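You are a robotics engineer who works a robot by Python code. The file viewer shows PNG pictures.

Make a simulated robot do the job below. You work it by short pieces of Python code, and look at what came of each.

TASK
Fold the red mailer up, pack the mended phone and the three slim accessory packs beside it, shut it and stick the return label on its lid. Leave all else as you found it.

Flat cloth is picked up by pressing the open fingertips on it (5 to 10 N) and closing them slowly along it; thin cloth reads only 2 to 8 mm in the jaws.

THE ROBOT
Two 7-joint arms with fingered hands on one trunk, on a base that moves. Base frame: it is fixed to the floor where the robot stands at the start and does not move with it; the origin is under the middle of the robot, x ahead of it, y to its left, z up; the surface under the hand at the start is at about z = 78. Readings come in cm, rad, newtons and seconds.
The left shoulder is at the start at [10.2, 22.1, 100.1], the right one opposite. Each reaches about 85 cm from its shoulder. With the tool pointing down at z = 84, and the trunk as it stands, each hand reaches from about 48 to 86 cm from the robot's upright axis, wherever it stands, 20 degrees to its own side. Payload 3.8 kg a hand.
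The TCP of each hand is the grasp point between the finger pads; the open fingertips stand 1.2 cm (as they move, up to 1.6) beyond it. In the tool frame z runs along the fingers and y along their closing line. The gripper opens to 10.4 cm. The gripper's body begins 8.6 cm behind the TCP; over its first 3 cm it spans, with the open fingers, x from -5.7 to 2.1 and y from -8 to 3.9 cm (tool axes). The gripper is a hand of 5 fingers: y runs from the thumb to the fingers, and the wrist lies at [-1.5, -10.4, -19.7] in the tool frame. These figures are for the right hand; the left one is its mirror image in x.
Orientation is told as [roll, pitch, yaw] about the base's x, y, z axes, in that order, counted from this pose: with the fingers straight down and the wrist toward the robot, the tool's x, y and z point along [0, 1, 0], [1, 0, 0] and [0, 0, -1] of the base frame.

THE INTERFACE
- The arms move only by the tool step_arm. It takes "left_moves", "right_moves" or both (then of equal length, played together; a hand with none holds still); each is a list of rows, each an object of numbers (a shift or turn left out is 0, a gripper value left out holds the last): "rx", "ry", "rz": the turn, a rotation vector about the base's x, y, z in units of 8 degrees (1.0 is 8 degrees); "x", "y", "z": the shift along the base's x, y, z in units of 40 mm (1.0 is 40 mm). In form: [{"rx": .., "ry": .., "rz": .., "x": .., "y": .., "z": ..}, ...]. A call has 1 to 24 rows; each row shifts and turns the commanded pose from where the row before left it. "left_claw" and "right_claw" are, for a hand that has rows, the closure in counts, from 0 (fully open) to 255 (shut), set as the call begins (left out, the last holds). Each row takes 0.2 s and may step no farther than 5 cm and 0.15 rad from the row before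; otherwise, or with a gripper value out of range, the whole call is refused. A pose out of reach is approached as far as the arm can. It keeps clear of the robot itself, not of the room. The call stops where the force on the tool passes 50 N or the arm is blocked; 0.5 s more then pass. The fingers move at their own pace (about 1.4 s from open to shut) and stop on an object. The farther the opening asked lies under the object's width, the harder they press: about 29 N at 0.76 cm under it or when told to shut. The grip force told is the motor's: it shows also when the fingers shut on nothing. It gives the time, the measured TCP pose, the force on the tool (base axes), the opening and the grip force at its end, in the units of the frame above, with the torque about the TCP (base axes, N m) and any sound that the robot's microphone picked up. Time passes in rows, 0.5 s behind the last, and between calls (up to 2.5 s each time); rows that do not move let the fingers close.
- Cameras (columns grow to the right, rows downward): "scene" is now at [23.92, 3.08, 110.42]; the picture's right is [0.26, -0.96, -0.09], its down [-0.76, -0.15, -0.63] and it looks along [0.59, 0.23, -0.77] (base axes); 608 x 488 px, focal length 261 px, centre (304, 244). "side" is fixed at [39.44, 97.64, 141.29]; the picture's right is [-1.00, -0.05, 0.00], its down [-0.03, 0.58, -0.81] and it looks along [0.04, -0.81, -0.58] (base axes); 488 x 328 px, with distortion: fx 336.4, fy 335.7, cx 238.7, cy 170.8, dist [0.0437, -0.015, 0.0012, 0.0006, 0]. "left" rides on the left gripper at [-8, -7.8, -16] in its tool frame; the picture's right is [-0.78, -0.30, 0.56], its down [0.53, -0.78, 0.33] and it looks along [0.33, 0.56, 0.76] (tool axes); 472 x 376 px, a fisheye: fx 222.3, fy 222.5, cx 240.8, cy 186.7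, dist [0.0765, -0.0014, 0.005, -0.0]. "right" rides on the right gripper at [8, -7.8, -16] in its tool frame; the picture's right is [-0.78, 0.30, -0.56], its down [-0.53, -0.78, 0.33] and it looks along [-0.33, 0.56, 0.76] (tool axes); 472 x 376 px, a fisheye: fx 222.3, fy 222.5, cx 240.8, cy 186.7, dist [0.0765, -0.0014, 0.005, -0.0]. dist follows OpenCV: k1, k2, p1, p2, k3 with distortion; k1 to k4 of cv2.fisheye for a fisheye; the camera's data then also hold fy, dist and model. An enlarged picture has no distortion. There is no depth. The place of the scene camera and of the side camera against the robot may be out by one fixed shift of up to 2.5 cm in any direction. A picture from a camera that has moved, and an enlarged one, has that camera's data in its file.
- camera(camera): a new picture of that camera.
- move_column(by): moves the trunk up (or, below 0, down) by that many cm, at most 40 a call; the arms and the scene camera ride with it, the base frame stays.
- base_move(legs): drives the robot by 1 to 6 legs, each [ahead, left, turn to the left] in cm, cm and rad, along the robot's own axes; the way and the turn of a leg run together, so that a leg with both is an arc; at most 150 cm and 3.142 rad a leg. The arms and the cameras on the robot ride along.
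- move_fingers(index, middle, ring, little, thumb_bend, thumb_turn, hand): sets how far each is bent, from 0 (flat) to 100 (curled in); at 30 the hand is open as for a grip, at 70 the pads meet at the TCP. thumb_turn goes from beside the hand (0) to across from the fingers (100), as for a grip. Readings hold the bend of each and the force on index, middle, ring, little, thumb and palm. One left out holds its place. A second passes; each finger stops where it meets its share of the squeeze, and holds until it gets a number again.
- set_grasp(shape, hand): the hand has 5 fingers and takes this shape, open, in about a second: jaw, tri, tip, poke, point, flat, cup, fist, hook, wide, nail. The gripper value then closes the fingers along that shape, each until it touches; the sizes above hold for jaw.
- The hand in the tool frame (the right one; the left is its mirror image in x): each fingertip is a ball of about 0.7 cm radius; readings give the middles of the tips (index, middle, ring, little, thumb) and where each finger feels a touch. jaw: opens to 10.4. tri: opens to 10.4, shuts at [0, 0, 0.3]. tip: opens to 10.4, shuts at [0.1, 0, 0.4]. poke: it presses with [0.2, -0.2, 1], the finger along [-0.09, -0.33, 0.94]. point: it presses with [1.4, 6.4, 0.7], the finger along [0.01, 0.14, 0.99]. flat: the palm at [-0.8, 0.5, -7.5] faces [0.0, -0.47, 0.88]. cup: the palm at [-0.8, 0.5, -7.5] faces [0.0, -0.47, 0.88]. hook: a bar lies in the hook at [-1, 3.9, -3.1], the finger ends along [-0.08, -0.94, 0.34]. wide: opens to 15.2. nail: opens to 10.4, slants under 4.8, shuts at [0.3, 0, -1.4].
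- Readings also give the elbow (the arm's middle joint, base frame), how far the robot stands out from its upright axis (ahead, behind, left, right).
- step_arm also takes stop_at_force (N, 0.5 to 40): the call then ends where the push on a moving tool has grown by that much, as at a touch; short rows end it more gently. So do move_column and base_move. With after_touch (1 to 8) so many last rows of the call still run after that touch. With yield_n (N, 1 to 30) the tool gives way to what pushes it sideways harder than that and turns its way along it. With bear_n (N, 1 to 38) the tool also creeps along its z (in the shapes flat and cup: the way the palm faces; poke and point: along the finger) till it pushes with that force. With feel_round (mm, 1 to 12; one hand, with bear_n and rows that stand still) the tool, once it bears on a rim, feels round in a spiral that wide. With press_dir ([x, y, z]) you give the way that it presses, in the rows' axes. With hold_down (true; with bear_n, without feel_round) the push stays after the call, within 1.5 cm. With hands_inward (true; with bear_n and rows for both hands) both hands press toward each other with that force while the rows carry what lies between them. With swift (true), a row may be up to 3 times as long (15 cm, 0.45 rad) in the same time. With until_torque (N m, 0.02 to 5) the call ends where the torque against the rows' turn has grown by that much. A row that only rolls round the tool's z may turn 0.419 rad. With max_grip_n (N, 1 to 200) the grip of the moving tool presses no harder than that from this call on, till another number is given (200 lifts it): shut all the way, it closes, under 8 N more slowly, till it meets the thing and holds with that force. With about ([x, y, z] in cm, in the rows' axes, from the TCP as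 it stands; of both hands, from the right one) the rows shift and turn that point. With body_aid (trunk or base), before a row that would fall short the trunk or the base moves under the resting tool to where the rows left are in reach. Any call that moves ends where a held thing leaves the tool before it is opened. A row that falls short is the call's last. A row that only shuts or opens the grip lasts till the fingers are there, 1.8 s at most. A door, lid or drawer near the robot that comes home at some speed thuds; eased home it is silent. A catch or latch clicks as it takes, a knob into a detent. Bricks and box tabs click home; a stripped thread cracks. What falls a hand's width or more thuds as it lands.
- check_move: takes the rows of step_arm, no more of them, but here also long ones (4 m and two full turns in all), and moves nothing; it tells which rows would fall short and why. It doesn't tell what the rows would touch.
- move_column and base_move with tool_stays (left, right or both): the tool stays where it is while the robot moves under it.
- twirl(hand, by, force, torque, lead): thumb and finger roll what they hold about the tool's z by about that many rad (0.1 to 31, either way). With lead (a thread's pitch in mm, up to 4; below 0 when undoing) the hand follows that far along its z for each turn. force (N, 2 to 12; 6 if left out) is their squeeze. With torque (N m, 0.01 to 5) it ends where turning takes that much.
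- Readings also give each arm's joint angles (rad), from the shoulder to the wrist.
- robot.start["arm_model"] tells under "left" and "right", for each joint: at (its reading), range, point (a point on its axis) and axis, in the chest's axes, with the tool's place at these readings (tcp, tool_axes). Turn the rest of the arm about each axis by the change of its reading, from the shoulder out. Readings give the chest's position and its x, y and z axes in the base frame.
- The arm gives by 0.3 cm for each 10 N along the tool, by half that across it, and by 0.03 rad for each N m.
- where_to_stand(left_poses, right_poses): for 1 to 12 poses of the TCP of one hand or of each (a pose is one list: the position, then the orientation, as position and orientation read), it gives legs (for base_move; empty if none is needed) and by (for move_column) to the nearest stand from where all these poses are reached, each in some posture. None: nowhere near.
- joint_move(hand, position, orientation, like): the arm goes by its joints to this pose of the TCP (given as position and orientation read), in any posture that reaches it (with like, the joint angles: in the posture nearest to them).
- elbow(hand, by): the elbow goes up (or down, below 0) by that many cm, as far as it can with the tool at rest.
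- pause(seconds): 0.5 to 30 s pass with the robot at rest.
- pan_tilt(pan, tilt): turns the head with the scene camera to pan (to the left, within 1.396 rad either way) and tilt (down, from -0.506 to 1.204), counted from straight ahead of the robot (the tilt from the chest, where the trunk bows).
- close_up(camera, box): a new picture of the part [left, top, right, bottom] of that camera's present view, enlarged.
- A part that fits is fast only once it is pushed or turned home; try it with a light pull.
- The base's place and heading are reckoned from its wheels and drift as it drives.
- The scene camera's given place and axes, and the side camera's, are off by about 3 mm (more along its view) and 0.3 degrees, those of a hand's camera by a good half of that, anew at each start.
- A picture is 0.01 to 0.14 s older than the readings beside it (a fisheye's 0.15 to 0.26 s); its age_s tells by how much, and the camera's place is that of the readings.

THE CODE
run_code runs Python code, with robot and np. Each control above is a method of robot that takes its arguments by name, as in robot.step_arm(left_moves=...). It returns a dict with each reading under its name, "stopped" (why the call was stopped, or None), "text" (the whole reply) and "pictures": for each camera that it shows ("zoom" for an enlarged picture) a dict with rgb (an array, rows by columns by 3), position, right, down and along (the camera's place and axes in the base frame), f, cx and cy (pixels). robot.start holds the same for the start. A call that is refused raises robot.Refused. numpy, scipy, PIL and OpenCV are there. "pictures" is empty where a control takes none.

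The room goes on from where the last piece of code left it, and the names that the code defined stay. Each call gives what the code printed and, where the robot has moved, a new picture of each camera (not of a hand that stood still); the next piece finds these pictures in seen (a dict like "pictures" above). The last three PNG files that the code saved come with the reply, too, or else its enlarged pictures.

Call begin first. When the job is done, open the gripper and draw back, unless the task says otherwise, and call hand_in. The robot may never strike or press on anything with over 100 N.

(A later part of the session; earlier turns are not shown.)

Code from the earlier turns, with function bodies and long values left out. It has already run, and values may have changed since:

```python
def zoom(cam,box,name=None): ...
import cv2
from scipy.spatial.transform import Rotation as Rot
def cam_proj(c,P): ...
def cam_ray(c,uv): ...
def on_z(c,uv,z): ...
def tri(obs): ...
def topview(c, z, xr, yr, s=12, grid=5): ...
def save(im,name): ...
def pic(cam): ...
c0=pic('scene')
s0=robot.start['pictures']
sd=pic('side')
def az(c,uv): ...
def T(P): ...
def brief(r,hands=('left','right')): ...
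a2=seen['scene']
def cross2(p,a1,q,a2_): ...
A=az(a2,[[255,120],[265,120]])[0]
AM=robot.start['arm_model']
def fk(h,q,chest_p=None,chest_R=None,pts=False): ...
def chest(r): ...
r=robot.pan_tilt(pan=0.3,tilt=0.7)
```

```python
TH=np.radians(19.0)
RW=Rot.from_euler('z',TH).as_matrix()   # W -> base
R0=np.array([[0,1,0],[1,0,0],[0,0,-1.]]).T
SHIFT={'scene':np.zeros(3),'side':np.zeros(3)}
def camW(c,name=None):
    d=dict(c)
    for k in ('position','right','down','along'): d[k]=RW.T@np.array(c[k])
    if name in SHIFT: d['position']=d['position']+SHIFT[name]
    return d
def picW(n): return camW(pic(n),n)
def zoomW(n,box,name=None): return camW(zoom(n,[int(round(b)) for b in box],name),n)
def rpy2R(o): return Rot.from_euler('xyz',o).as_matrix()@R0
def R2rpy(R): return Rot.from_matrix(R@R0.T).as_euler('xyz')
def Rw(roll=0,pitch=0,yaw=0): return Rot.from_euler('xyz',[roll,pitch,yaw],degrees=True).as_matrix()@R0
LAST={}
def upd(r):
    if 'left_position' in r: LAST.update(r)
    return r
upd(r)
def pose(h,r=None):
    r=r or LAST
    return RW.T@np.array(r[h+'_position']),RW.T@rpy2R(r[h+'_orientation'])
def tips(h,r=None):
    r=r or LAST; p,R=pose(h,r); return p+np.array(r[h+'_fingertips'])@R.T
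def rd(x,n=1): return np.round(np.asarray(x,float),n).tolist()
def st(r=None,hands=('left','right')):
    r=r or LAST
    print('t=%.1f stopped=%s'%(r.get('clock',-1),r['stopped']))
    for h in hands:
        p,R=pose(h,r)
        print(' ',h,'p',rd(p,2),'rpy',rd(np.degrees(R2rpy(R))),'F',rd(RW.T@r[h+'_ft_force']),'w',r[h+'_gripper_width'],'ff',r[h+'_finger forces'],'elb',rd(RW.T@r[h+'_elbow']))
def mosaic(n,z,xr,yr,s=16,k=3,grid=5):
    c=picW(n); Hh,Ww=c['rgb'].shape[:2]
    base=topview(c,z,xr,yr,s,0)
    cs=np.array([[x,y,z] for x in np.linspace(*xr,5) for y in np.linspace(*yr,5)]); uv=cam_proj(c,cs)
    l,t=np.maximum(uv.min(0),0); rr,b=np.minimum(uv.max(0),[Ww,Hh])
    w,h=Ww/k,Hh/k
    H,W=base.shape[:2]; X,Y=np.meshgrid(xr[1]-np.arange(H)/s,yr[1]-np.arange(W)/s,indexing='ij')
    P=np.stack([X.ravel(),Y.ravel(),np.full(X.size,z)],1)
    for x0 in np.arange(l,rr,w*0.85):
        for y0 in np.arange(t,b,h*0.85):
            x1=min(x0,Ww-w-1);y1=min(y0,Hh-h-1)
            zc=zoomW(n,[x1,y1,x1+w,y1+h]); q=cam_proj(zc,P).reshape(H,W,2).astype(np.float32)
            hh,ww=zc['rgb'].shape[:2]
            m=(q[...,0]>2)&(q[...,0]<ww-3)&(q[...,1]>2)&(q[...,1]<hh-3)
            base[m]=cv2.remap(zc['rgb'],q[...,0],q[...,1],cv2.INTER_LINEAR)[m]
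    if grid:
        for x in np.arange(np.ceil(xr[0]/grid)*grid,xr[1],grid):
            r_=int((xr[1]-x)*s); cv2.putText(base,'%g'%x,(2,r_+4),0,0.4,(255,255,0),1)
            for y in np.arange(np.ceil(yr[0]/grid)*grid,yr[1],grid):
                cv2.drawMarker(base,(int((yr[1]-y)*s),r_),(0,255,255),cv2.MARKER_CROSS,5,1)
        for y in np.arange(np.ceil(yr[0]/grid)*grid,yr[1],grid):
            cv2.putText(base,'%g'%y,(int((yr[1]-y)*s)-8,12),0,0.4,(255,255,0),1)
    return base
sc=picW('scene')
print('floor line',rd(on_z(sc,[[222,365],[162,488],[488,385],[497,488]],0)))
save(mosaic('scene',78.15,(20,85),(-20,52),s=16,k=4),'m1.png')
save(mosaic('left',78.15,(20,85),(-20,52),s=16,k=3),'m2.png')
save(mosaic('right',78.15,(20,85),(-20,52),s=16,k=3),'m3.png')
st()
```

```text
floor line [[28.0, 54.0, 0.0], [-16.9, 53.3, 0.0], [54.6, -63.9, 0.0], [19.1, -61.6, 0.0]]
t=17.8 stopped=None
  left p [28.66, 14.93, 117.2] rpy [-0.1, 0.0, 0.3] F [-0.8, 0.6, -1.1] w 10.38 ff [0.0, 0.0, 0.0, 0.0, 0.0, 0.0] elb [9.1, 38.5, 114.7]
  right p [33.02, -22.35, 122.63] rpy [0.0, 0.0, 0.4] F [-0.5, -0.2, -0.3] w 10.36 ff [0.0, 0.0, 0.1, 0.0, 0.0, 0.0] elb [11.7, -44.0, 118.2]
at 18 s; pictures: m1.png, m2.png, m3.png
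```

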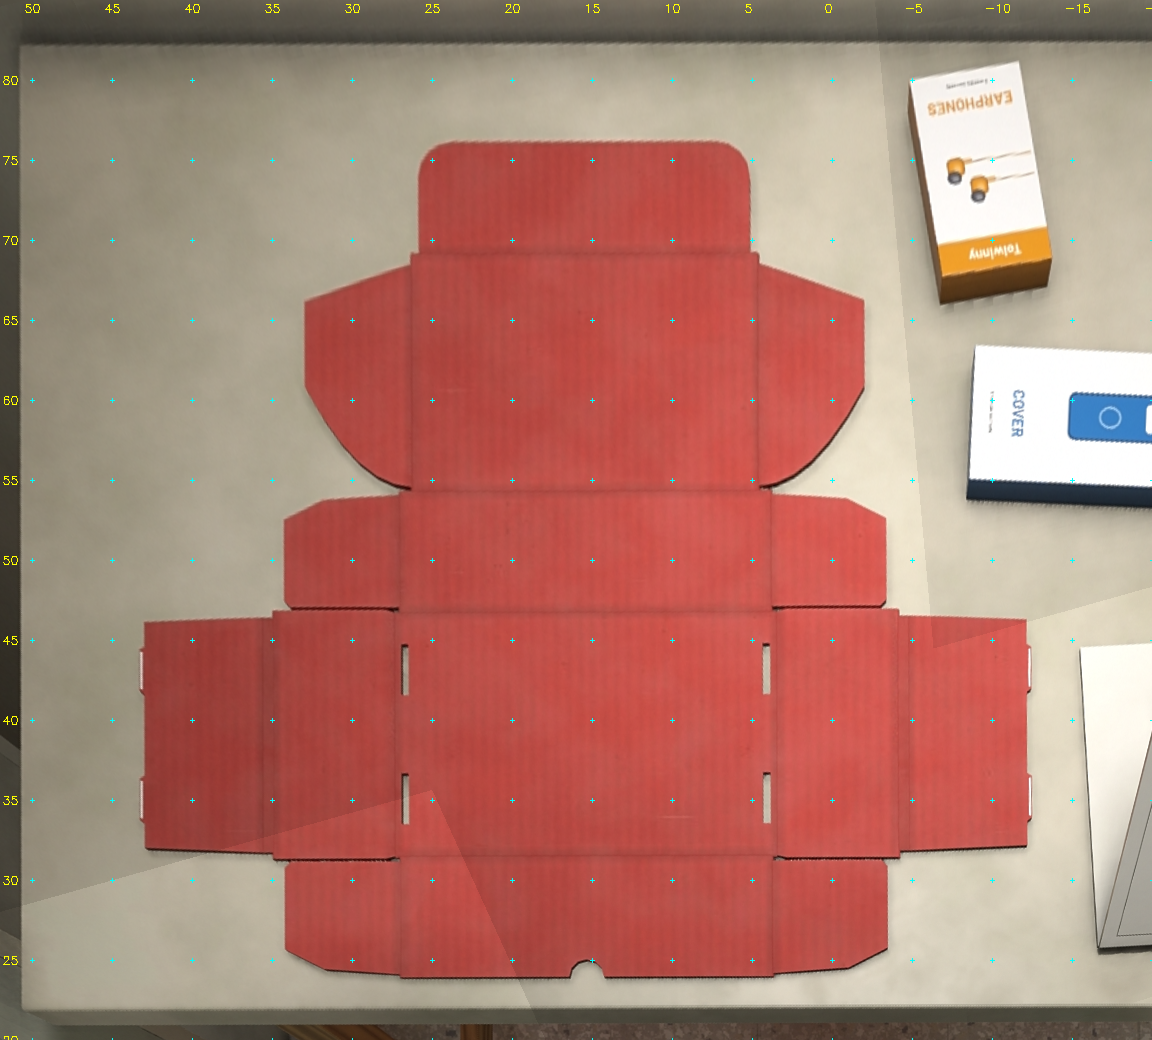

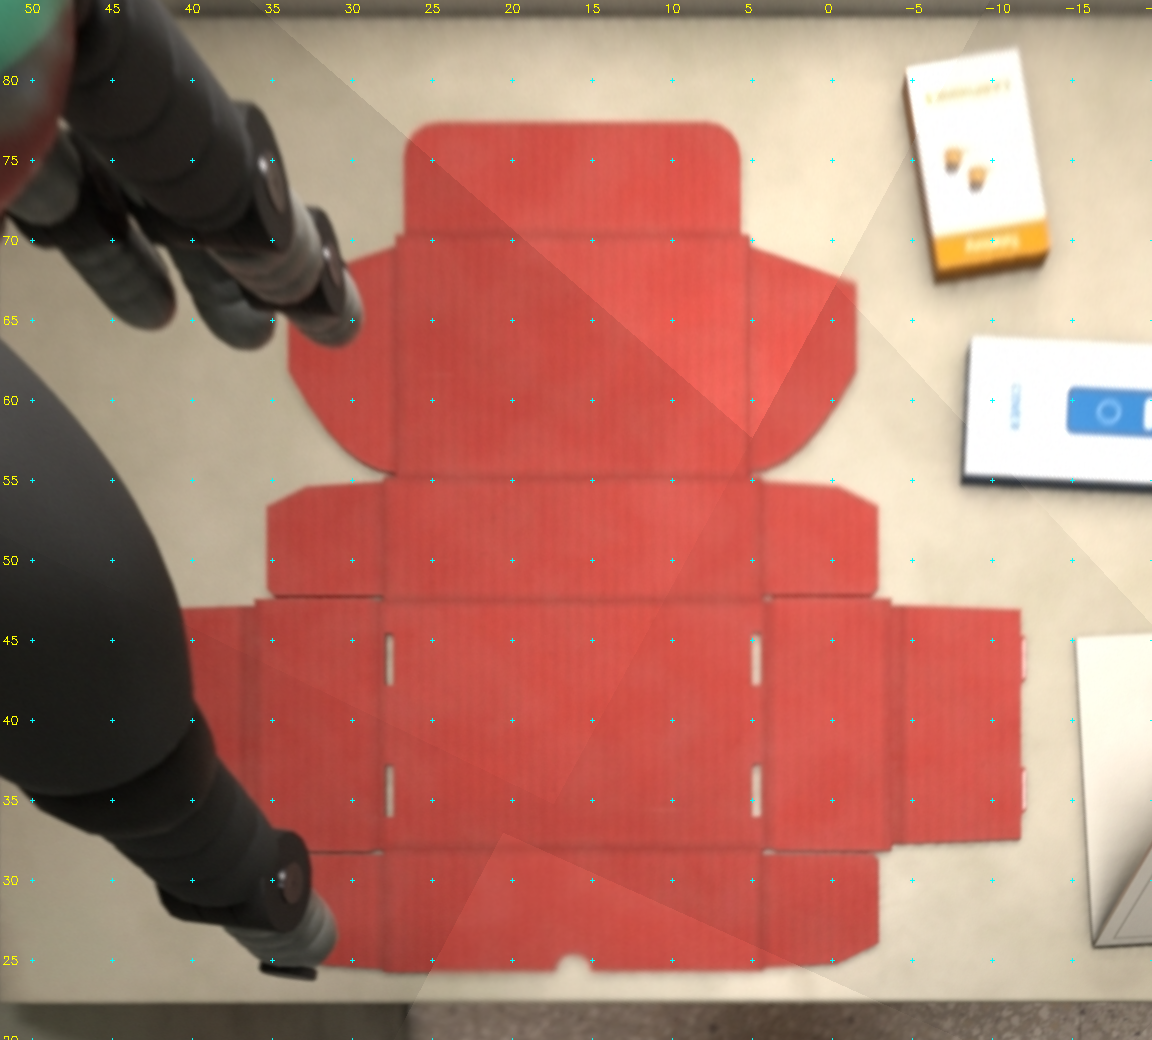

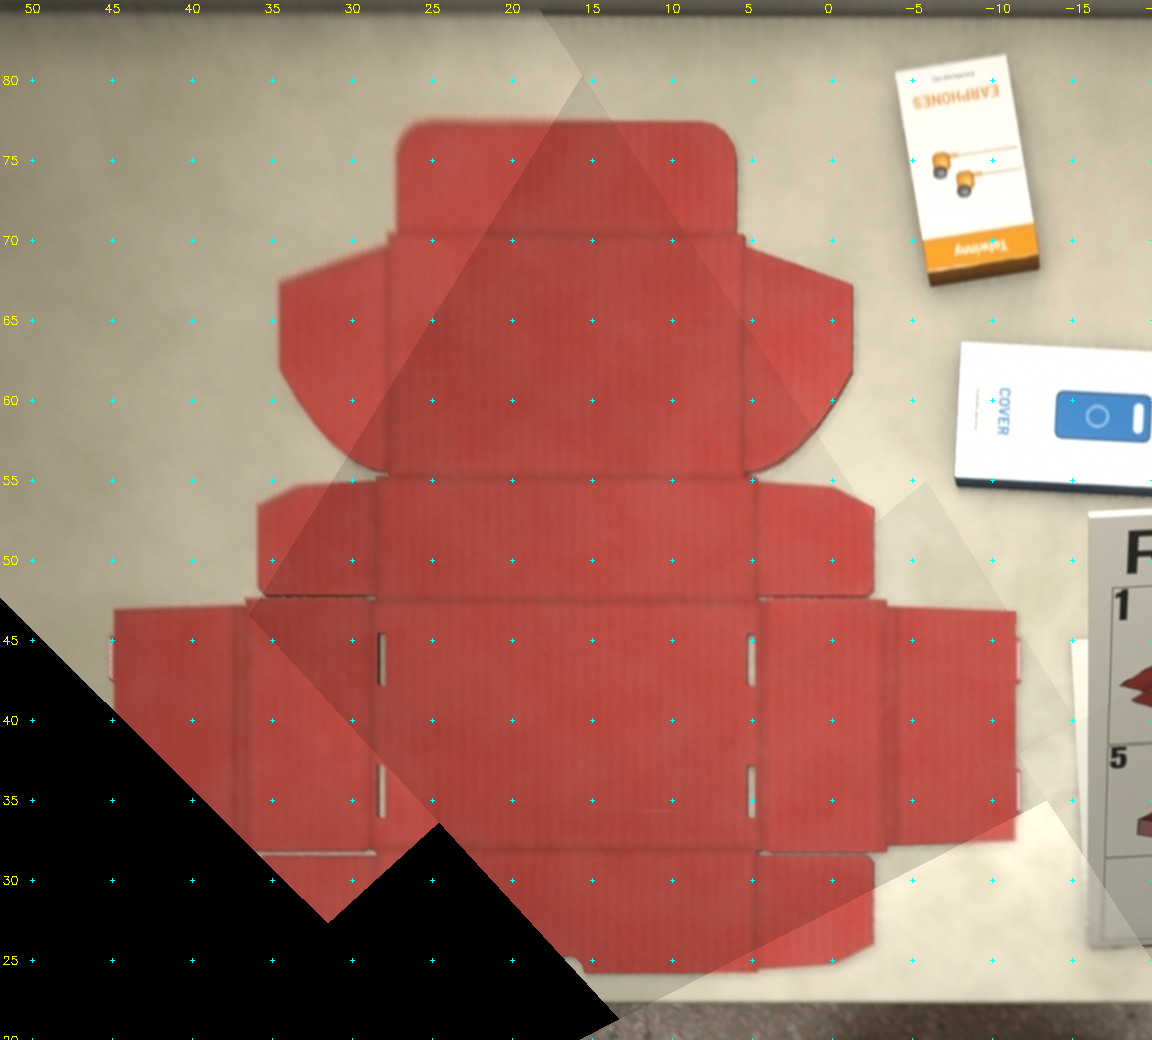

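```python
import json
def show(r,h): print(r[h+'_shape'],r[h+'_bend'],r[h+'_fingertips'],r[h+'_gripper_width'])
FT={}
for b in (0,15,30,45,60,70,85,100):
    r=upd(robot.move_fingers(index=b,middle=b,ring=b,little=b,thumb_bend=0,thumb_turn=0,hand='right')); show(r,'right'); FT[b]=np.array(r['right_fingertips'])
r=upd(robot.move_fingers(index=30,middle=30,ring=30,little=30,hand='right'))
for tt in (0,50,100):
  for tb in (0,30,60):
    r=upd(robot.move_fingers(thumb_bend=tb,thumb_turn=tt,hand='right')); print(tt,tb,r['right_bend'][4:],r['right_fingertips'][4])
for s in ('poke','point','flat','tip','tri','wide','hook','fist','nail'):
    r=upd(robot.set_grasp(shape=s,hand='right')); show(r,'right')
r=upd(robot.set_grasp(shape='nail',hand='left'))
r=upd(robot.step_arm(left_moves=[{}]*5,left_claw=170)); show(r,'left')
sc=picW('scene'); uv=cam_proj(sc,pose('left')[0])[0]; print(uv)
zoomW('scene',[uv[0]-60,uv[1]-70,uv[0]+60,uv[1]+26],'z1.png')
zoomW('left',[160,130,330,265],'z2.png')
```

```text
fingers [16.0, 5.0, 1.0, 14.0, 5.0, 64.0] [[1.03, 7.95, -0.77], [-1.07, 10.01, -1.4], [-3.26, 9.65, -2.37], [-4.99, 6.79, -2.74], [5.18, -7.66, -1.85]] 14.7
fingers [15.0, 15.0, 15.0, 16.0, 5.0, 21.0] [[0.76, 7.97, -0.82], [-0.96, 8.51, -0.31], [-3.01, 7.99, -0.9], [-4.78, 6.6, -2.58], [9.89, -5.81, -6.26]] 15.85
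fingers [31.0, 30.0, 30.0, 29.0, 6.0, 0.0] [[0.57, 5.65, 0.27], [-1.11, 5.92, 0.41], [-2.78, 5.97, 0.04], [-4.41, 5.59, -1.94], [10.81, -4.42, -8.95]] 15.5
fingers [33.0, 45.0, 45.0, 44.0, 6.0, 0.0] [[0.64, 5.37, 0.49], [-1.08, 3.97, 0.37], [-2.77, 4.0, 0.17], [-4.31, 4.2, -1.3], [10.81, -4.42, -8.95]] 15.37
fingers [49.0, 60.0, 60.0, 46.0, 6.0, 0.0] [[0.6, 3.02, 0.65], [-1.11, 1.97, 0.49], [-2.83, 2.11, 0.16], [-4.7, 3.95, -1.02], [10.81, -4.42, -8.95]] 14.33
fingers [70.0, 70.0, 70.0, 56.0, 5.0, 0.0] [[0.54, 0.66, 0.46], [-1.11, 0.73, 0.38], [-2.8, 0.88, -0.01], [-4.13, 2.27, -0.87], [10.81, -4.42, -8.95]] 13.19
fingers [79.0, 82.0, 82.0, 64.0, 5.0, 0.0] [[0.59, -1.1, -1.18], [-0.94, -1.28, -1.87], [-2.44, -1.51, -2.41], [-4.05, 1.26, -0.89], [10.81, -4.42, -8.95]] 11.76
fingers [88.0, 94.0, 94.0, 71.0, 5.0, 0.0] [[0.39, -1.8, -3.27], [-0.9, -1.6, -4.72], [-2.42, -1.91, -5.27], [-4.02, 0.13, -1.07], [10.81, -4.42, -8.95]] 10.54
0 0 [4.0, 0.0] [10.76, -4.48, -8.93]
0 30 [29.0, 1.0] [10.8, -2.99, -8.02]
0 60 [39.0, 13.0] [9.62, 0.45, -6.69]
50 0 [6.0, 47.0] [7.34, -7.08, -2.99]
50 30 [29.0, 49.0] [7.09, -5.62, -2.17]
50 60 [42.0, 58.0] [6.73, -1.71, -1.61]
100 0 [1.0, 94.0] [0.42, -7.82, -0.71]
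100 30 [29.0, 97.0] [0.04, -6.06, 0.16]
100 60 [61.0, 100.0] [-0.06, -2.08, 0.27]
poke [66.0, 92.0, 93.0, 93.0, 100.0, 94.0] [[0.21, 0.58, 0.49], [-0.92, -0.38, -4.51], [-2.52, -0.68, -5.32], [-3.83, -1.09, -5.55], [1.06, 0.02, -3.91]] 0.01
point [28.0, 96.0, 97.0, 96.0, 100.0, 59.0] [[1.31, 5.99, 0.24], [-1.1, -0.79, -5.17], [-2.54, -0.97, -5.79], [-3.71, -1.25, -6.14], [1.84, 3.14, -2.58]] 0.01
flat [3.0, 6.0, 4.0, 13.0, 33.0, 12.0] [[1.15, 9.21, -1.84], [-1.09, 9.78, -1.14], [-3.24, 9.31, -1.92], [-5.31, 6.89, -2.9], [4.3, 5.56, -4.68]] 0.01
tip [31.0, 90.0, 92.0, 91.0, 32.0, 90.0] [[0.07, 5.93, 0.12], [-0.92, -0.38, -4.11], [-2.53, -0.66, -5.1], [-3.79, -0.79, -5.47], [0.86, -5.1, 0.42]] 9.35
tri [31.0, 35.0, 95.0, 96.0, 30.0, 97.0] [[0.82, 5.83, 0.28], [-0.9, 5.2, 0.45], [-2.5, -0.72, -5.52], [-3.65, -0.9, -6.08], [-0.04, -6.05, 0.19]] 9.9
wide [14.0, 18.0, 17.0, 15.0, 0.0, 100.0] [[0.69, 8.24, -1.44], [-1.13, 8.09, -1.27], [-2.81, 7.8, -1.25], [-4.62, 6.87, -2.8], [-0.03, -8.21, -1.33]] 15.06
hook [57.0, 48.0, 56.0, 61.0, 78.0, 14.0] [[0.86, 3.49, -1.55], [-0.98, 4.07, -0.68], [-2.96, 3.28, -1.5], [-4.78, 2.62, -2.85], [4.83, 4.92, -4.13]] 4.0
fist [96.0, 98.0, 97.0, 96.0, 0.0, 32.0] [[0.71, -0.37, -5.32], [-0.9, -0.84, -5.47], [-2.5, -1.08, -5.69], [-3.8, -0.97, -6.21], [3.19, 3.28, -2.27]] 0.0
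nail [32.0, 93.0, 96.0, 97.0, 34.0, 96.0] [[0.16, 5.57, 0.27], [-0.9, -0.4, -4.82], [-2.53, -0.76, -5.65], [-3.64, -0.86, -6.35], [0.23, -5.54, 0.29]] 9.19
nail [68.0, 93.0, 95.0, 96.0, 48.0, 100.0] [[-0.23, 2.41, -1.41], [0.88, -0.42, -4.73], [2.55, -0.62, -5.48], [3.55, -0.84, -6.17], [-0.16, -2.52, -1.46]] 3.48
[257.16190566 112.80285777]
at 54 s; pictures: scene, right, left, side, z1.png, z2.png
```

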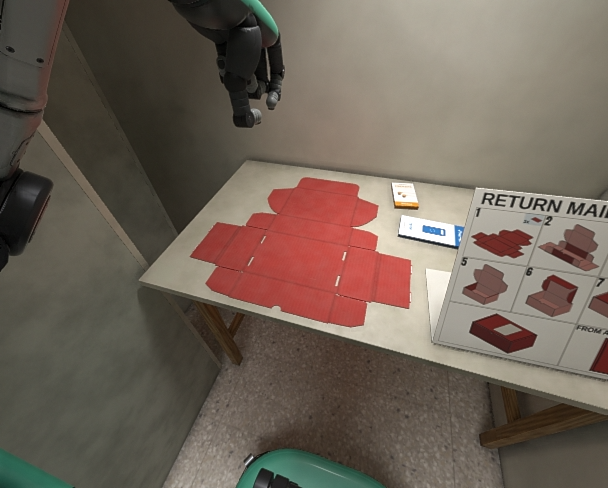

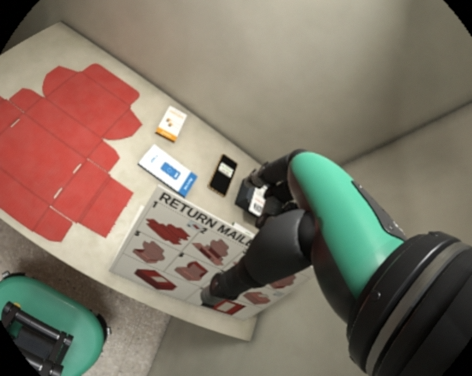

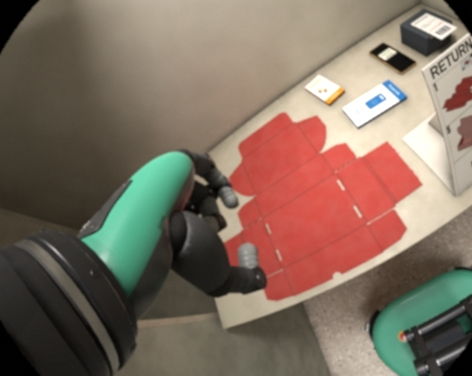

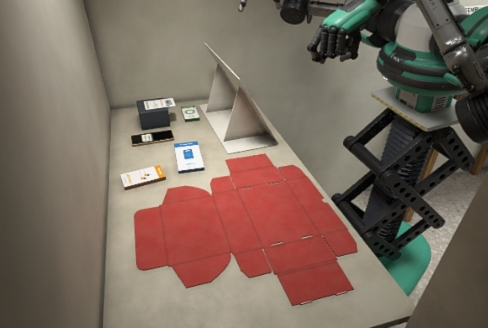

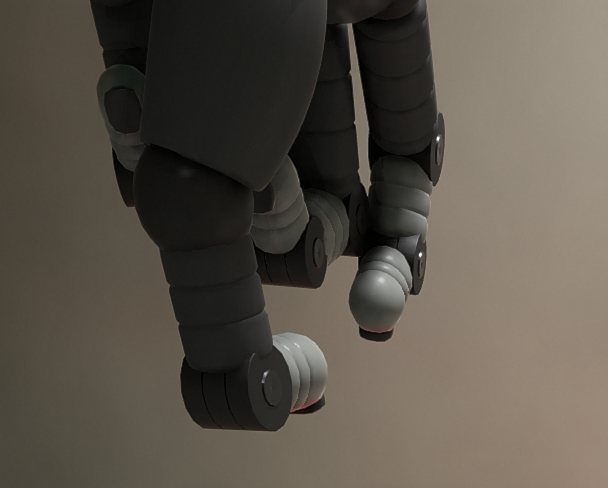

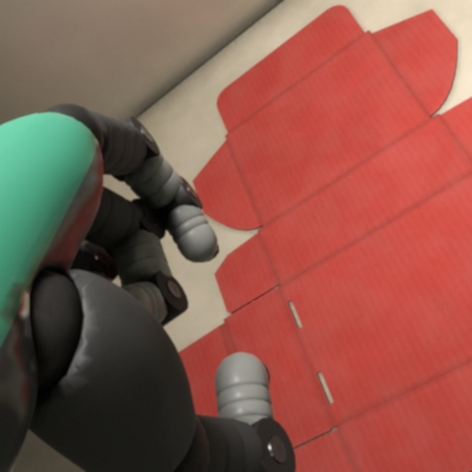

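```python
def mkrows(h,wps,ns,start=None):
    p,R=start if start is not None else pose(h); rows=[]
    for (q,Q),n in zip(wps,ns):
        q=p if q is None else np.asarray(q,float); Q=R if Q is None else Q
        d=RW@(q-p)/n/4.0; w=RW@Rot.from_matrix(Q@R.T).as_rotvec()/n/np.radians(8)
        rows+=[dict(x=float(d[0]),y=float(d[1]),z=float(d[2]),rx=float(w[0]),ry=float(w[1]),rz=float(w[2]))]*n
        p,R=q,Q
    return rows
def nsteps(h,wps,step,rstep):
    p,R=pose(h); ns=[]
    for q,Q in wps:
        q=p if q is None else np.asarray(q,float); Q=R if Q is None else Q
        ns.append(max(1,int(np.ceil(max(np.linalg.norm(q-p)/step,Rot.from_matrix(Q@R.T).magnitude()/rstep)-1e-6))))
        p,R=q,Q
    return ns
def plan(left=None,right=None,step=3.0,rstep=0.12):
    W={h:w for h,w in (('left',left),('right',right)) if w is not None}
    W={h:([w] if isinstance(w,tuple) else w) for h,w in W.items()}
    ns=np.max([nsteps(h,w,step,rstep) for h,w in W.items()],0)
    return {h:mkrows(h,w,ns) for h,w in W.items()}
def move(left=None,right=None,step=3.0,rstep=0.12,quiet=False,**kw):
    rows=plan(left,right,step,rstep); n=len(next(iter(rows.values())))
    for i in range(0,n,24):
        r=upd(robot.step_arm(**{h+'_moves':v[i:i+24] for h,v in rows.items()},**kw))
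        if r['stopped']: break
    if not quiet or r['stopped']: st(r,tuple(rows))
    return r
def check(left=None,right=None):
    rows=plan(left,right,20,0.5)
    print(robot.check_move(**{h+'_moves':v for h,v in rows.items()})['text'])
def rel(h,d,step=1.0,**kw):
    p,R=pose(h); return move(**{h:(p+np.asarray(d,float),R)},step=step,**kw)
def wait(s=1): return upd(robot.pause(seconds=s))
def shape(h,s,w=1.0):
    upd(robot.set_grasp(shape=s,hand=h))
    return wait(w) if w else LAST
def claw(h,c,n=5,**kw): return upd(robot.step_arm(**{h+'_moves':[{}]*n,h+'_claw':int(c)},**kw))
shape('left','jaw')
check(left=([39.5,17,90],Rw()))
r=move(left=([36,16,100],Rw()))
print(r['left_joint angles'],r['stands out'],r['trunk travel left (down, up)'])
```

```text
every row is in reach
left fingertips at the last pose, as now bent (base frame): [[37.5, 30.2, 89.6], [37.1, 31.9, 89.5], [36.5, 33.5, 89.9], [35.9, 34.8, 91.8], [26.2, 27.0, 89.7]]
t=57.5 stopped=None
  left p [36.12, 15.98, 99.92] rpy [-0.1, 0.0, 0.3] F [0.4, 0.4, 0.5] w 10.28 ff [0.0, 0.0, 0.1, 0.0, 0.0, 0.1] elb [5.1, 40.9, 109.5]
[1.155, 0.967, -0.899, 2.039, 0.892, -1.491, 0.88] [59.8, 34.4, 52.6, 47.9] [-24.9, 20.8]
at 58 s; pictures: scene, left, side
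```

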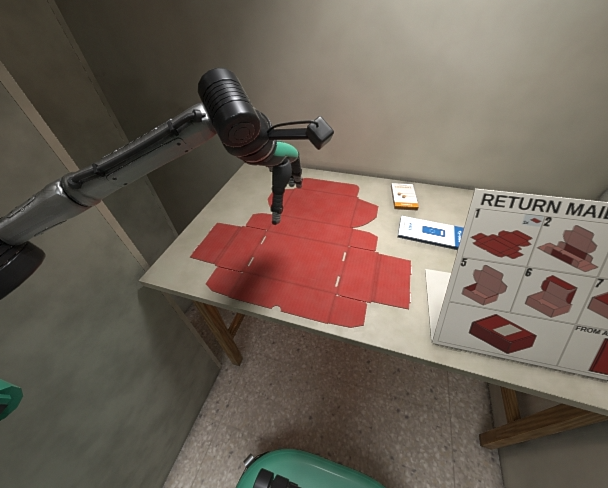

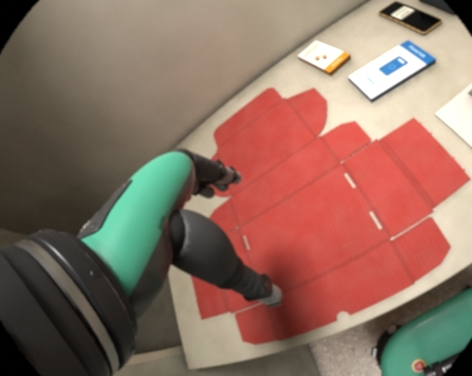

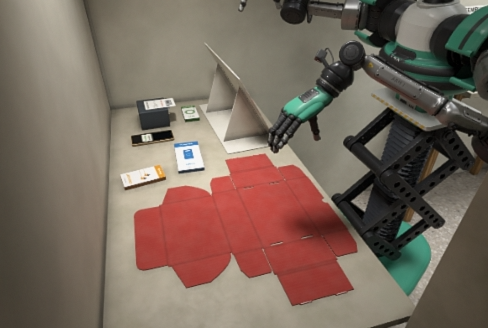

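```python
r=upd(robot.elbow(hand='left',by=-9)); st(r,('left',)); print(r['left_joint angles'],r['stands out'])
r=move(left=([39.7,16,84],Rw())); print(r['left_joint angles'],r['stands out'])
cl=picW('left')
r=rel('left',[0,0,-6],step=0.3,stop_at_force=3); print(rd(tips('left'),2)); print(r['text'])
```

```text
t=58.6 stopped=None
  left p [36.1, 16.0, 99.91] rpy [-0.1, 0.1, -0.3] F [-0.1, -0.7, 0.8] w 10.28 ff [0.0, 0.1, 0.0, 0.0, 0.1, 0.0] elb [5.1, 35.2, 100.5]
[0.806, 0.66, -0.435, 2.039, 0.63, -1.731, 0.616] [59.9, 34.4, 46.8, 47.8]
t=61.0 stopped=None
  left p [39.84, 16.09, 84.2] rpy [0.2, -0.1, 0.1] F [-0.4, 0.6, -0.3] w 10.28 ff [0.0, 0.0, 0.1, 0.1, 0.1, 0.0] elb [1.8, 34.0, 96.7]
[0.597, 0.62, -0.552, 1.799, 0.428, -1.323, 0.597] [63.5, 34.4, 45.7, 47.8]
t=65.0 stopped=stopped in row 18 (left hand): the force on the tool changed by as much as was asked; the commanded pose now lies on the row's line, as far along as the tool got
  left p [39.77, 16.12, 79.48] rpy [0.1, -0.2, 0.3] F [-0.8, 0.6, 0.6] w 10.28 ff [0.1, 1.4, 0.0, 0.0, 0.0, 0.0] elb [0.5, 33.4, 95.4]
[[45.43, 15.5, 79.25], [45.6, 17.19, 79.05], [45.65, 18.93, 79.48], [45.5, 20.4, 81.41], [33.72, 15.98, 79.25]]
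clock: 65.0
left_position: [32.36, 28.19, 79.48]
left_orientation: [0.002, -0.004, 0.336]
left_ft_force: [-1.0, 0.3, 0.6]
left_torque: [0.05, -0.07, 0.02]
left_gripper_width: 10.28
left_gripper_force: 0.1
left_shape: jaw
left_bend: [31.0, 30.0, 30.0, 30.0, 30.0, 97.0]
left_finger forces: [0.1, 1.4, 0.0, 0.0, 0.0, 0.0]
left_fingertips: [[-0.64, 5.65, 0.25], [1.04, 5.83, 0.46], [2.79, 5.89, 0.03], [4.26, 5.75, -1.9], [-0.11, -6.06, 0.21]]
left_touch: [-, [0.74, 6.27, 1.25], -, -, -]
left_joint angles: [0.538, 0.597, -0.578, 1.728, 0.368, -1.208, 0.606]
left_elbow: [-10.36, 31.73, 95.35]
right_position: [38.45, -10.5, 122.6]
right_orientation: [0.0, 0.002, 0.338]
right_ft_force: [0.2, -0.6, 0.3]
right_torque: [0.02, -0.02, 0.01]
right_gripper_width: 9.99
right_gripper_force: 0.1
right_shape: nail
right_bend: [31.0, 93.0, 95.0, 96.0, 32.0, 97.0]
right_finger forces: [0.0, 0.0, 0.0, 0.1, 0.0, 0.1]
right_fingertips: [[0.01, 5.56, 0.28], [-0.89, -0.42, -4.69], [-2.53, -0.76, -5.65], [-3.68, -0.81, -6.19], [-0.03, -5.89, 0.19]]
right_joint angles: [1.635, 0.717, -0.71, 1.834, 1.133, -2.011, 0.794]
right_elbow: [25.72, -37.4, 118.13]
left joints allow a turn about the tool's z of: [2.269, -2.443]
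trunk travel left (down, up): [-24.9, 20.8]
robot x, y, heading: [-13.15, -8.76, 0.335]
stands out: [63.5, 34.4, 45.1, 47.8]
chest position: [-13.56, -8.9, 117.71]
chest axes: [[0.9374, 0.329, -0.1143], [-0.3312, 0.9436, 0.0001], [0.1079, 0.0378, 0.9934]]
head pan, tilt: [0.298, 0.698]
stopped in row 18 (left hand): the force on the tool changed by as much as was asked; the commanded pose now lies on the row's line, as far along as the tool got
at 65 s; pictures: scene, left, side
```

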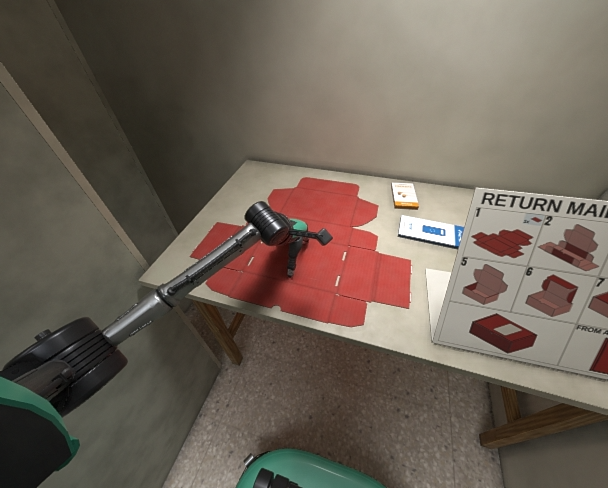

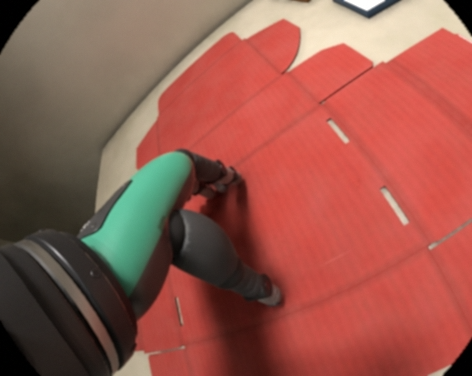

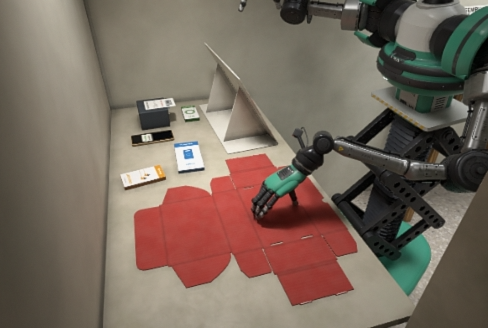

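```python
ZC=78.25
rel('left',[0,0,10],step=3)
mL=mosaic('left',ZC,(20,80),(-15,48),s=18,k=2,grid=0)
cl=picW('left')
def redness(im):
    im=im.astype(np.float32); return (im[...,0]-im[...,1])/(im[...,0]+im[...,1]+20)
save(mosaic('left',ZC,(20,80),(-15,48),s=18,k=2),'m1.png')
move(left=([28,15,105],Rw()))
mS=mosaic('scene',ZC,(20,80),(-15,48),s=18,k=4,grid=0)
mD=mosaic('side',ZC,(20,80),(-15,48),s=18,k=3,grid=0)
mL2=mosaic('left',ZC,(20,80),(-15,48),s=18,k=3,grid=0)
save(mS,'m2.png'); save(mD,'m3.png')
```

```text
t=66.3 stopped=None
  left p [39.76, 15.95, 89.27] rpy [0.2, 0.0, 0.3] F [0.1, -0.0, -0.3] w 10.28 ff [0.1, 0.0, 0.0, 0.1, 0.1, 0.1] elb [3.1, 33.3, 97.8]
t=68.3 stopped=None
  left p [27.94, 15.13, 105.25] rpy [0.2, 0.0, 0.3] F [0.3, -0.4, 0.1] w 10.28 ff [0.1, 0.0, 0.1, 0.0, 0.0, 0.0] elb [4.6, 38.7, 104.8]
at 68 s; pictures: scene, left, side, m1.png, m2.png, m3.png
```

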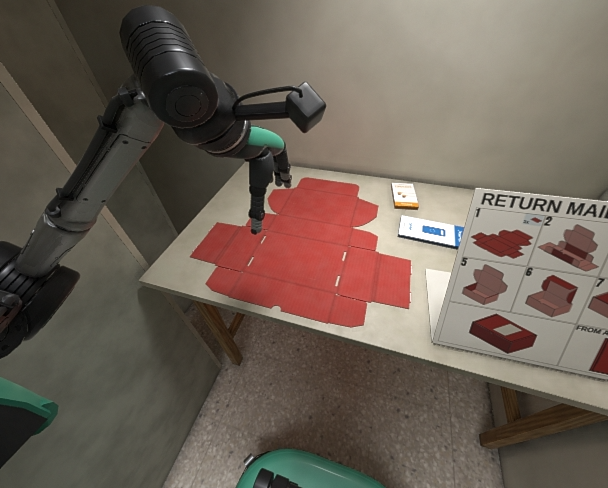

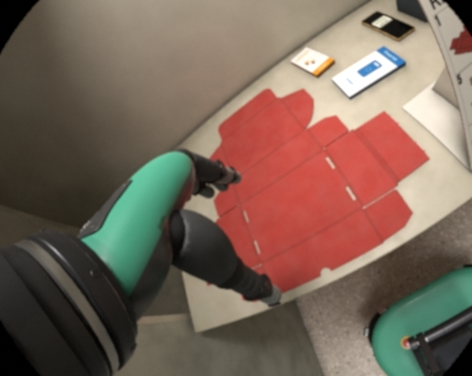

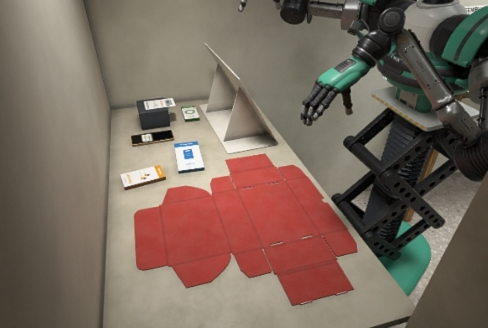

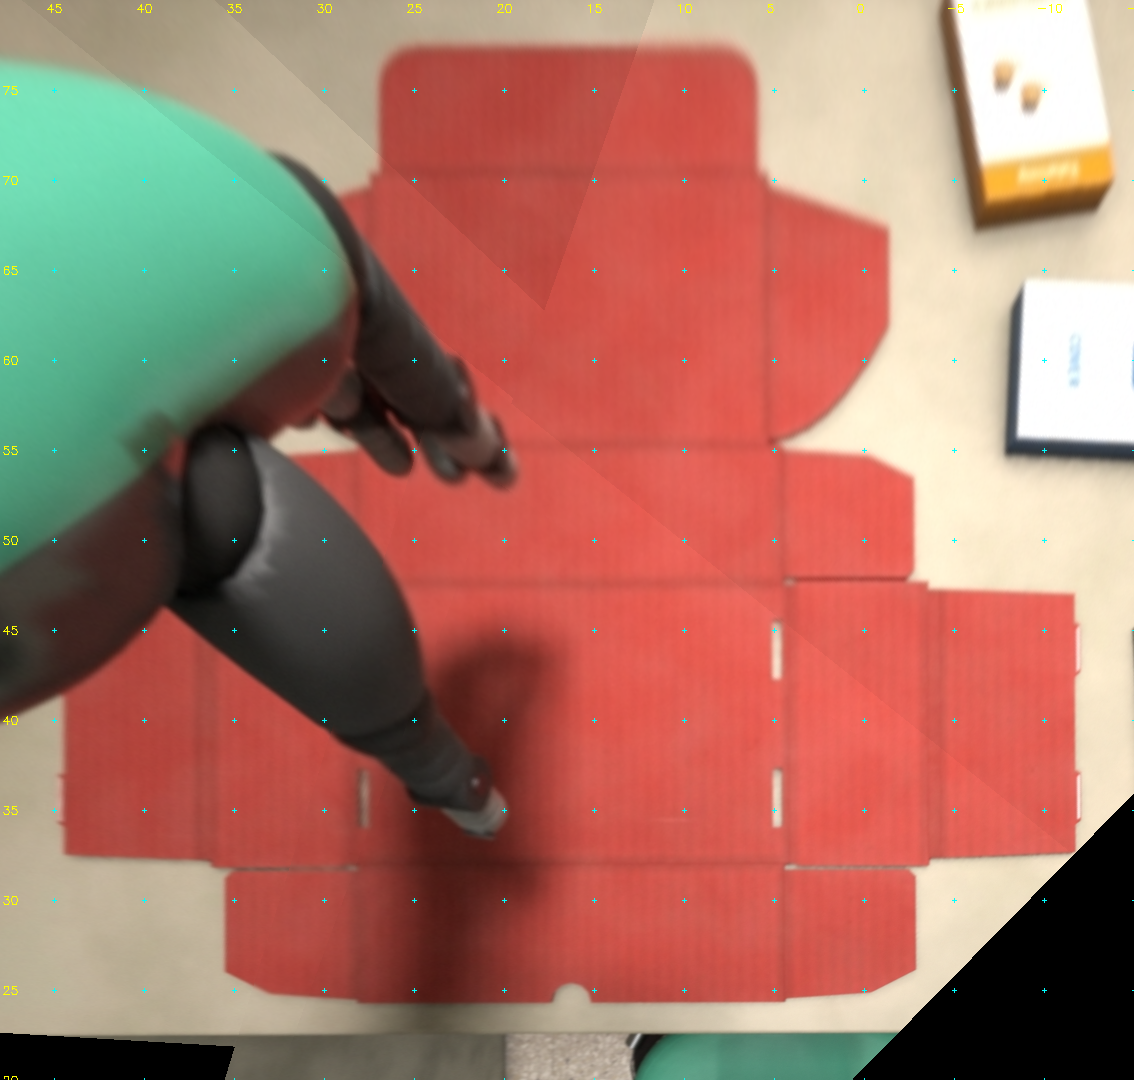

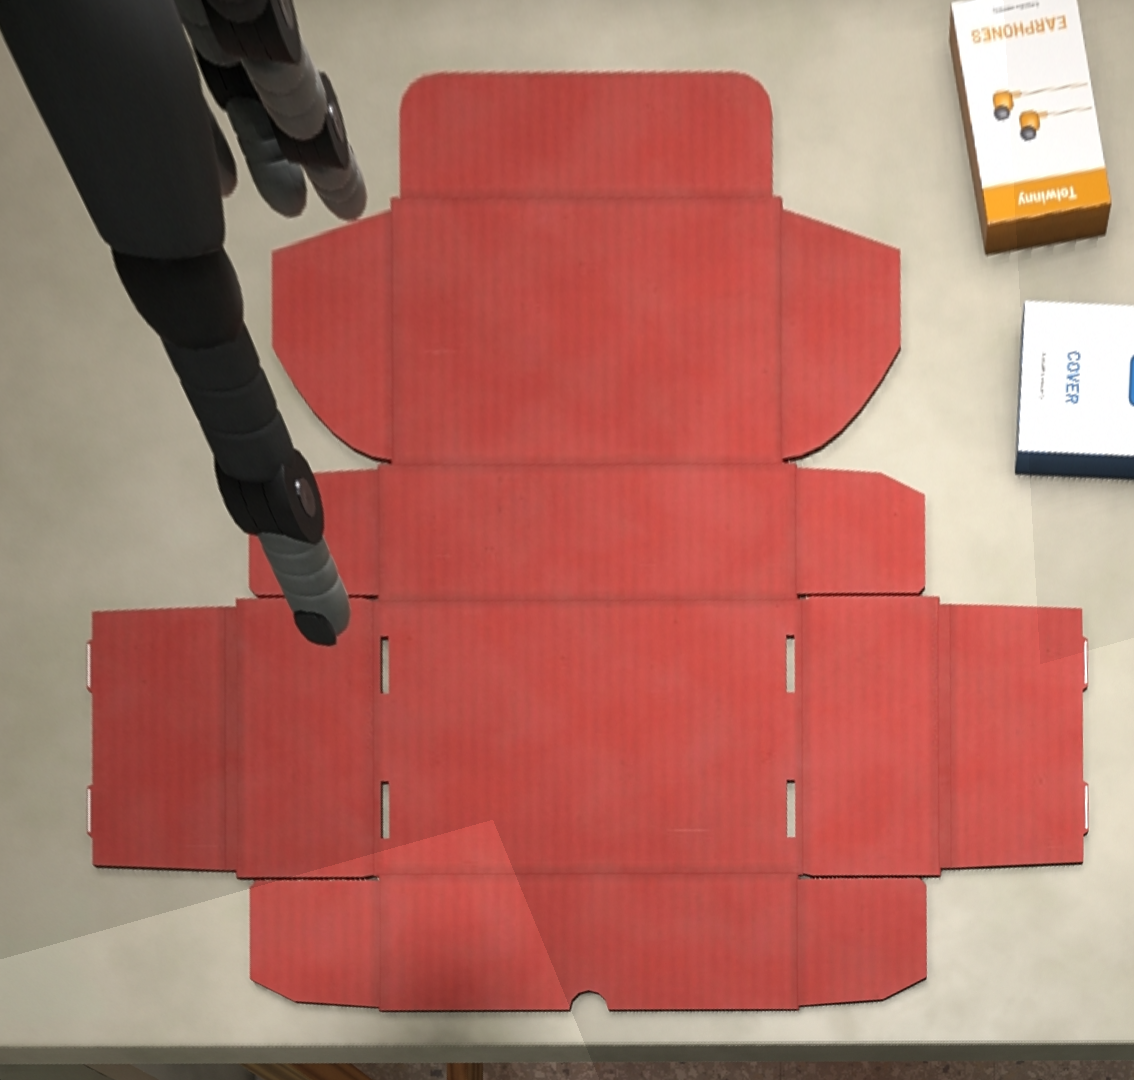

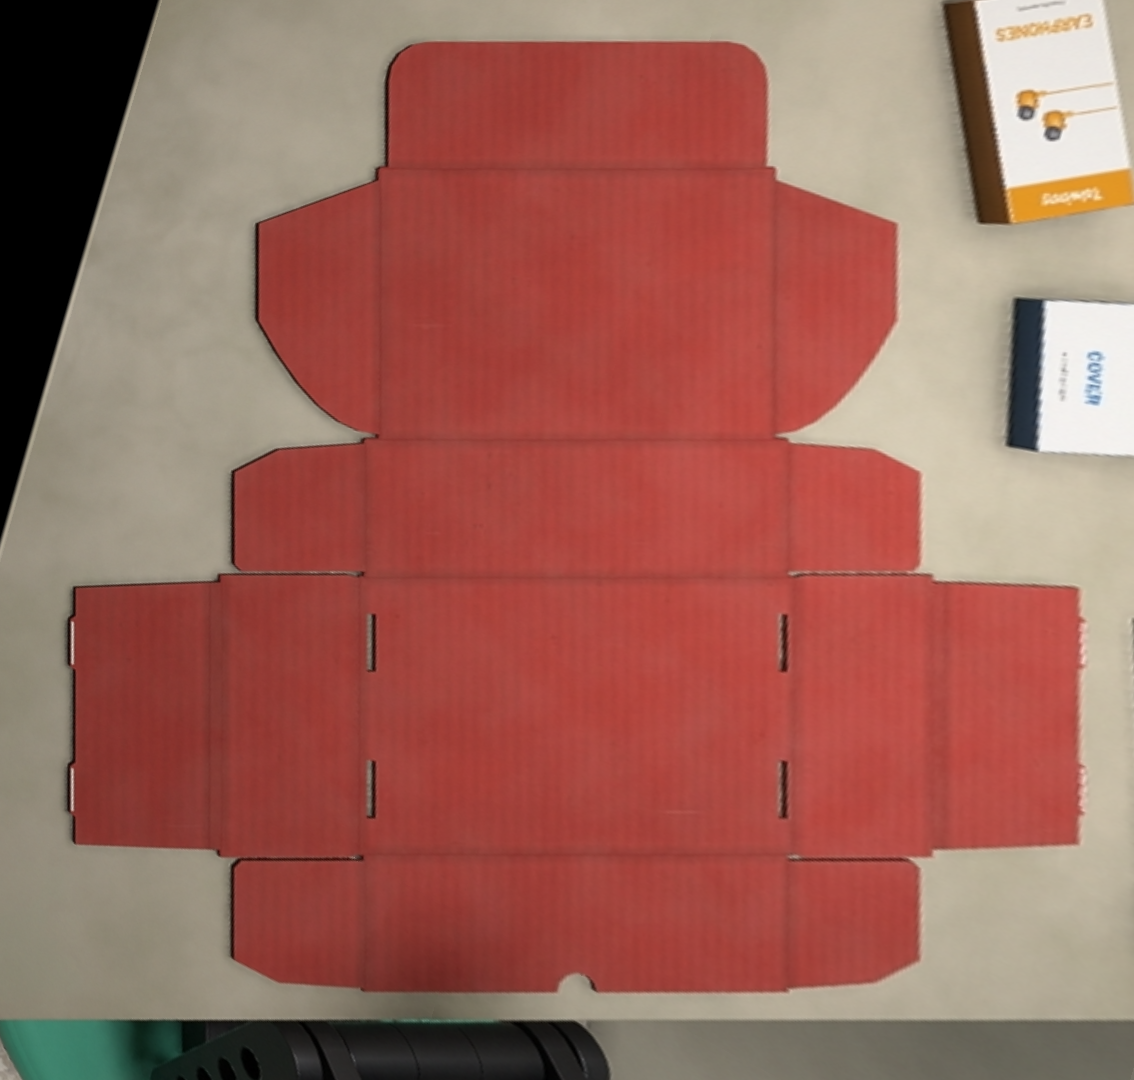

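```python
from scipy.optimize import least_squares
def m2w(px): px=np.array(px,float); return np.c_[80-px[:,1]/18,48-px[:,0]/18,np.full(len(px),ZC)]
true=m2w([(785,1001),(357,1002),(1075,852),(1075,595),(65,853),(65,596),(766,172),(373,172),(889,228),(889,327),(251,228),(251,327)])
obs={'scene':m2w([(799,1010),(380,1011),(1083,863),(1082,609),(93,865),(93,612),(781,197),(392,197),(900,249),(900,348),(272,250),(272,347)]),
'side':m2w([(790,991),(363,991),(1079,844),(1079,588),(75,843),(75,588),(775,168),(379,167),(897,223),(897,320),(258,222),(258,320)])}
CROT={'scene':np.zeros(3),'side':np.zeros(3)}
def corr(c,sh,ro):
    d=dict(c); M=np.array([c['right'],c['down'],c['along']]).T@Rot.from_rotvec(ro).as_matrix()
    d['right'],d['down'],d['along']=M.T; d['position']=c['position']+sh; return d
for n in obs:
    SHIFT[n]=np.zeros(3); c=picW(n); uv=cam_proj(c,obs[n])
    f=lambda x: np.r_[((on_z(corr(c,x[:3],x[3:]),uv,ZC)-true)[:,:2]/0.08).ravel(),x[3:]/0.004]
    s=least_squares(f,np.zeros(6)); print(n,rd(s.x[:3],2),rd(np.degrees(s.x[3:]),2),np.abs(s.fun[:-3]).max()*0.08)
    SHIFT[n]=s.x[:3]; CROT[n]=s.x[3:]
def camW(c,name=None):
    d=dict(c)
    for k in ('position','right','down','along'): d[k]=RW.T@np.array(c[k])
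    if name in SHIFT: d=corr(d,SHIFT[name],CROT[name])
    return d
# blank model: local frame origin base centre, x away, y left, z up (inner face)
HB=7.77; HWd=12.17
def panels(A):
    g=lambda k: np.radians(A.get(k,0))
    def F(par,org,ang_z,fold):
        # child frame: x outward from the crease, y along it
        M=np.eye(4); M[:3,:3]=Rot.from_euler('z',ang_z,degrees=True).as_matrix()@Rot.from_euler('y',-fold).as_matrix(); M[:3,3]=[org[0],org[1],0]
        return par@M
    B=np.eye(4); B[:3,:3]=Rot.from_euler('xyz',[g('roll'),g('pitch'),g('yaw')]).as_matrix(); B[:3,3]=[A['u'],A['v'],A.get('z',ZC)]
    P={}
    rect=lambda L,w:[(0,-w),(L,-w),(L,w),(0,w)]
    P['base']=(B,[(-HB,-HWd),(HB,-HWd),(HB,HWd),(-HB,HWd)])
    Fr=F(B,(-HB,0),180,g('F')); P['F']=(Fr,rect(7.73,11.89))
    Bk=F(B,(HB,0),0,g('B')); P['B']=(Bk,rect(7.8,11.89))
    ear=[(0,0.25),(7.0,0.25),(7.28,0.6),(7.28,5.9),(4.8,7.2),(0,7.45)]
    for nm,par,sg in (('FR',Fr,1),('FL',Fr,-1),('BL',Bk,1),('BR',Bk,-1)):
        P[nm]=(F(par,(0,sg*11.89),90*sg,g(nm)),[(x,-sg*y) for x,y in ear])
    Ld=F(Bk,(7.8,0),0,g('D')); P['D']=(Ld,rect(15.05,10.9))
    P['T']=(F(Ld,(15.05,0),0,g('T')),[(0,-10.45),(5.3,-10.45),(6.6,-9.9),(7.1,-8.6),(7.1,8.6),(6.6,9.9),(5.3,10.45),(0,10.45)])
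    wing=[(0,0.15),(1.7,0.6),(3.4,1.75),(5.1,3.7),(6.83,6.45),(6.83,11.95),(0,14.3)]
    for nm,sg in (('DL',1),('DR',-1)):
        P[nm]=(F(Ld,(0,sg*10.9),90*sg,g(nm)),[(x,-sg*y) for x,y in wing])
    for nm,sg in (('L',1),('R',-1)):
        O=F(B,(0,sg*HWd),90*sg,g(nm)); P[nm]=(O,rect(7.72,7.87))
        S=F(O,(7.72,0),0,g(nm+'1')); P[nm+'1']=(S,rect(0.78,7.45))
        P[nm+'2']=(F(S,(0.78,0),0,g(nm+'2')),[(0,-7.45),(7.33,-7.15),(7.33,7.15),(0,7.45)])
    return P
def ppt(A,nm,x,y,z=0): return (panels(A)[nm][0]@np.array([x,y,z,1.]))[:3]
def overlay(c,A,col=(0,255,0),im=None,sc=1):
    im=np.ascontiguousarray(c['rgb'].copy() if im is None else im)
    if sc!=1: im=cv2.resize(im,None,fx=sc,fy=sc,interpolation=cv2.INTER_CUBIC)
    for nm,(M,poly) in panels(A).items():
        q=np.array([[x,y,0,1] for x,y in poly+poly[:1]])@M.T
        q=np.concatenate([np.linspace(q[i],q[i+1],6) for i in range(len(q)-1)])
        uv=(cam_proj(c,q[:,:3])+0.5)*sc-0.5
        if np.abs(uv).max()<9000: cv2.polylines(im,[np.round(uv*16).astype(np.int32)],False,col,1,cv2.LINE_AA,4)
    return im
def look(n,ctr,half,name=None,A=None,sc=1):
    c=picW(n); uv=cam_proj(c,ctr)[0]; d=np.linalg.norm(np.array(ctr)-c['position']); Hh,Ww=c['rgb'].shape[:2]
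    w=min(half/d*c['f'],Ww/2-1); h=w*Hh/Ww
    x=np.clip(uv[0],w,Ww-w); y=np.clip(uv[1],h,Hh-h)
    z=zoomW(n,[x-w,y-h,x+w,y+h])
    if name:
        im=overlay(z,A,sc=sc) if A else (z['rgb'] if sc==1 else cv2.resize(z['rgb'],None,fx=sc,fy=sc,interpolation=cv2.INTER_CUBIC))
        save(im,name)
    return z
A=dict(u=39.83,v=16.3,yaw=0)
look('scene',[46,16,78],36,'z1.png',A,1.5); look('side',[48,16,78],38,'z2.png',A,1.8);
```

```text
scene [0.01, 0.81, 1.07] [-0.09, 0.1, 0.06] 0.12220183294617293
side [-0.17, 0.57, 0.44] [-0.09, 0.08, -0.14] 0.1213877623321693
at 68 s; pictures: z1.png, z2.png
```

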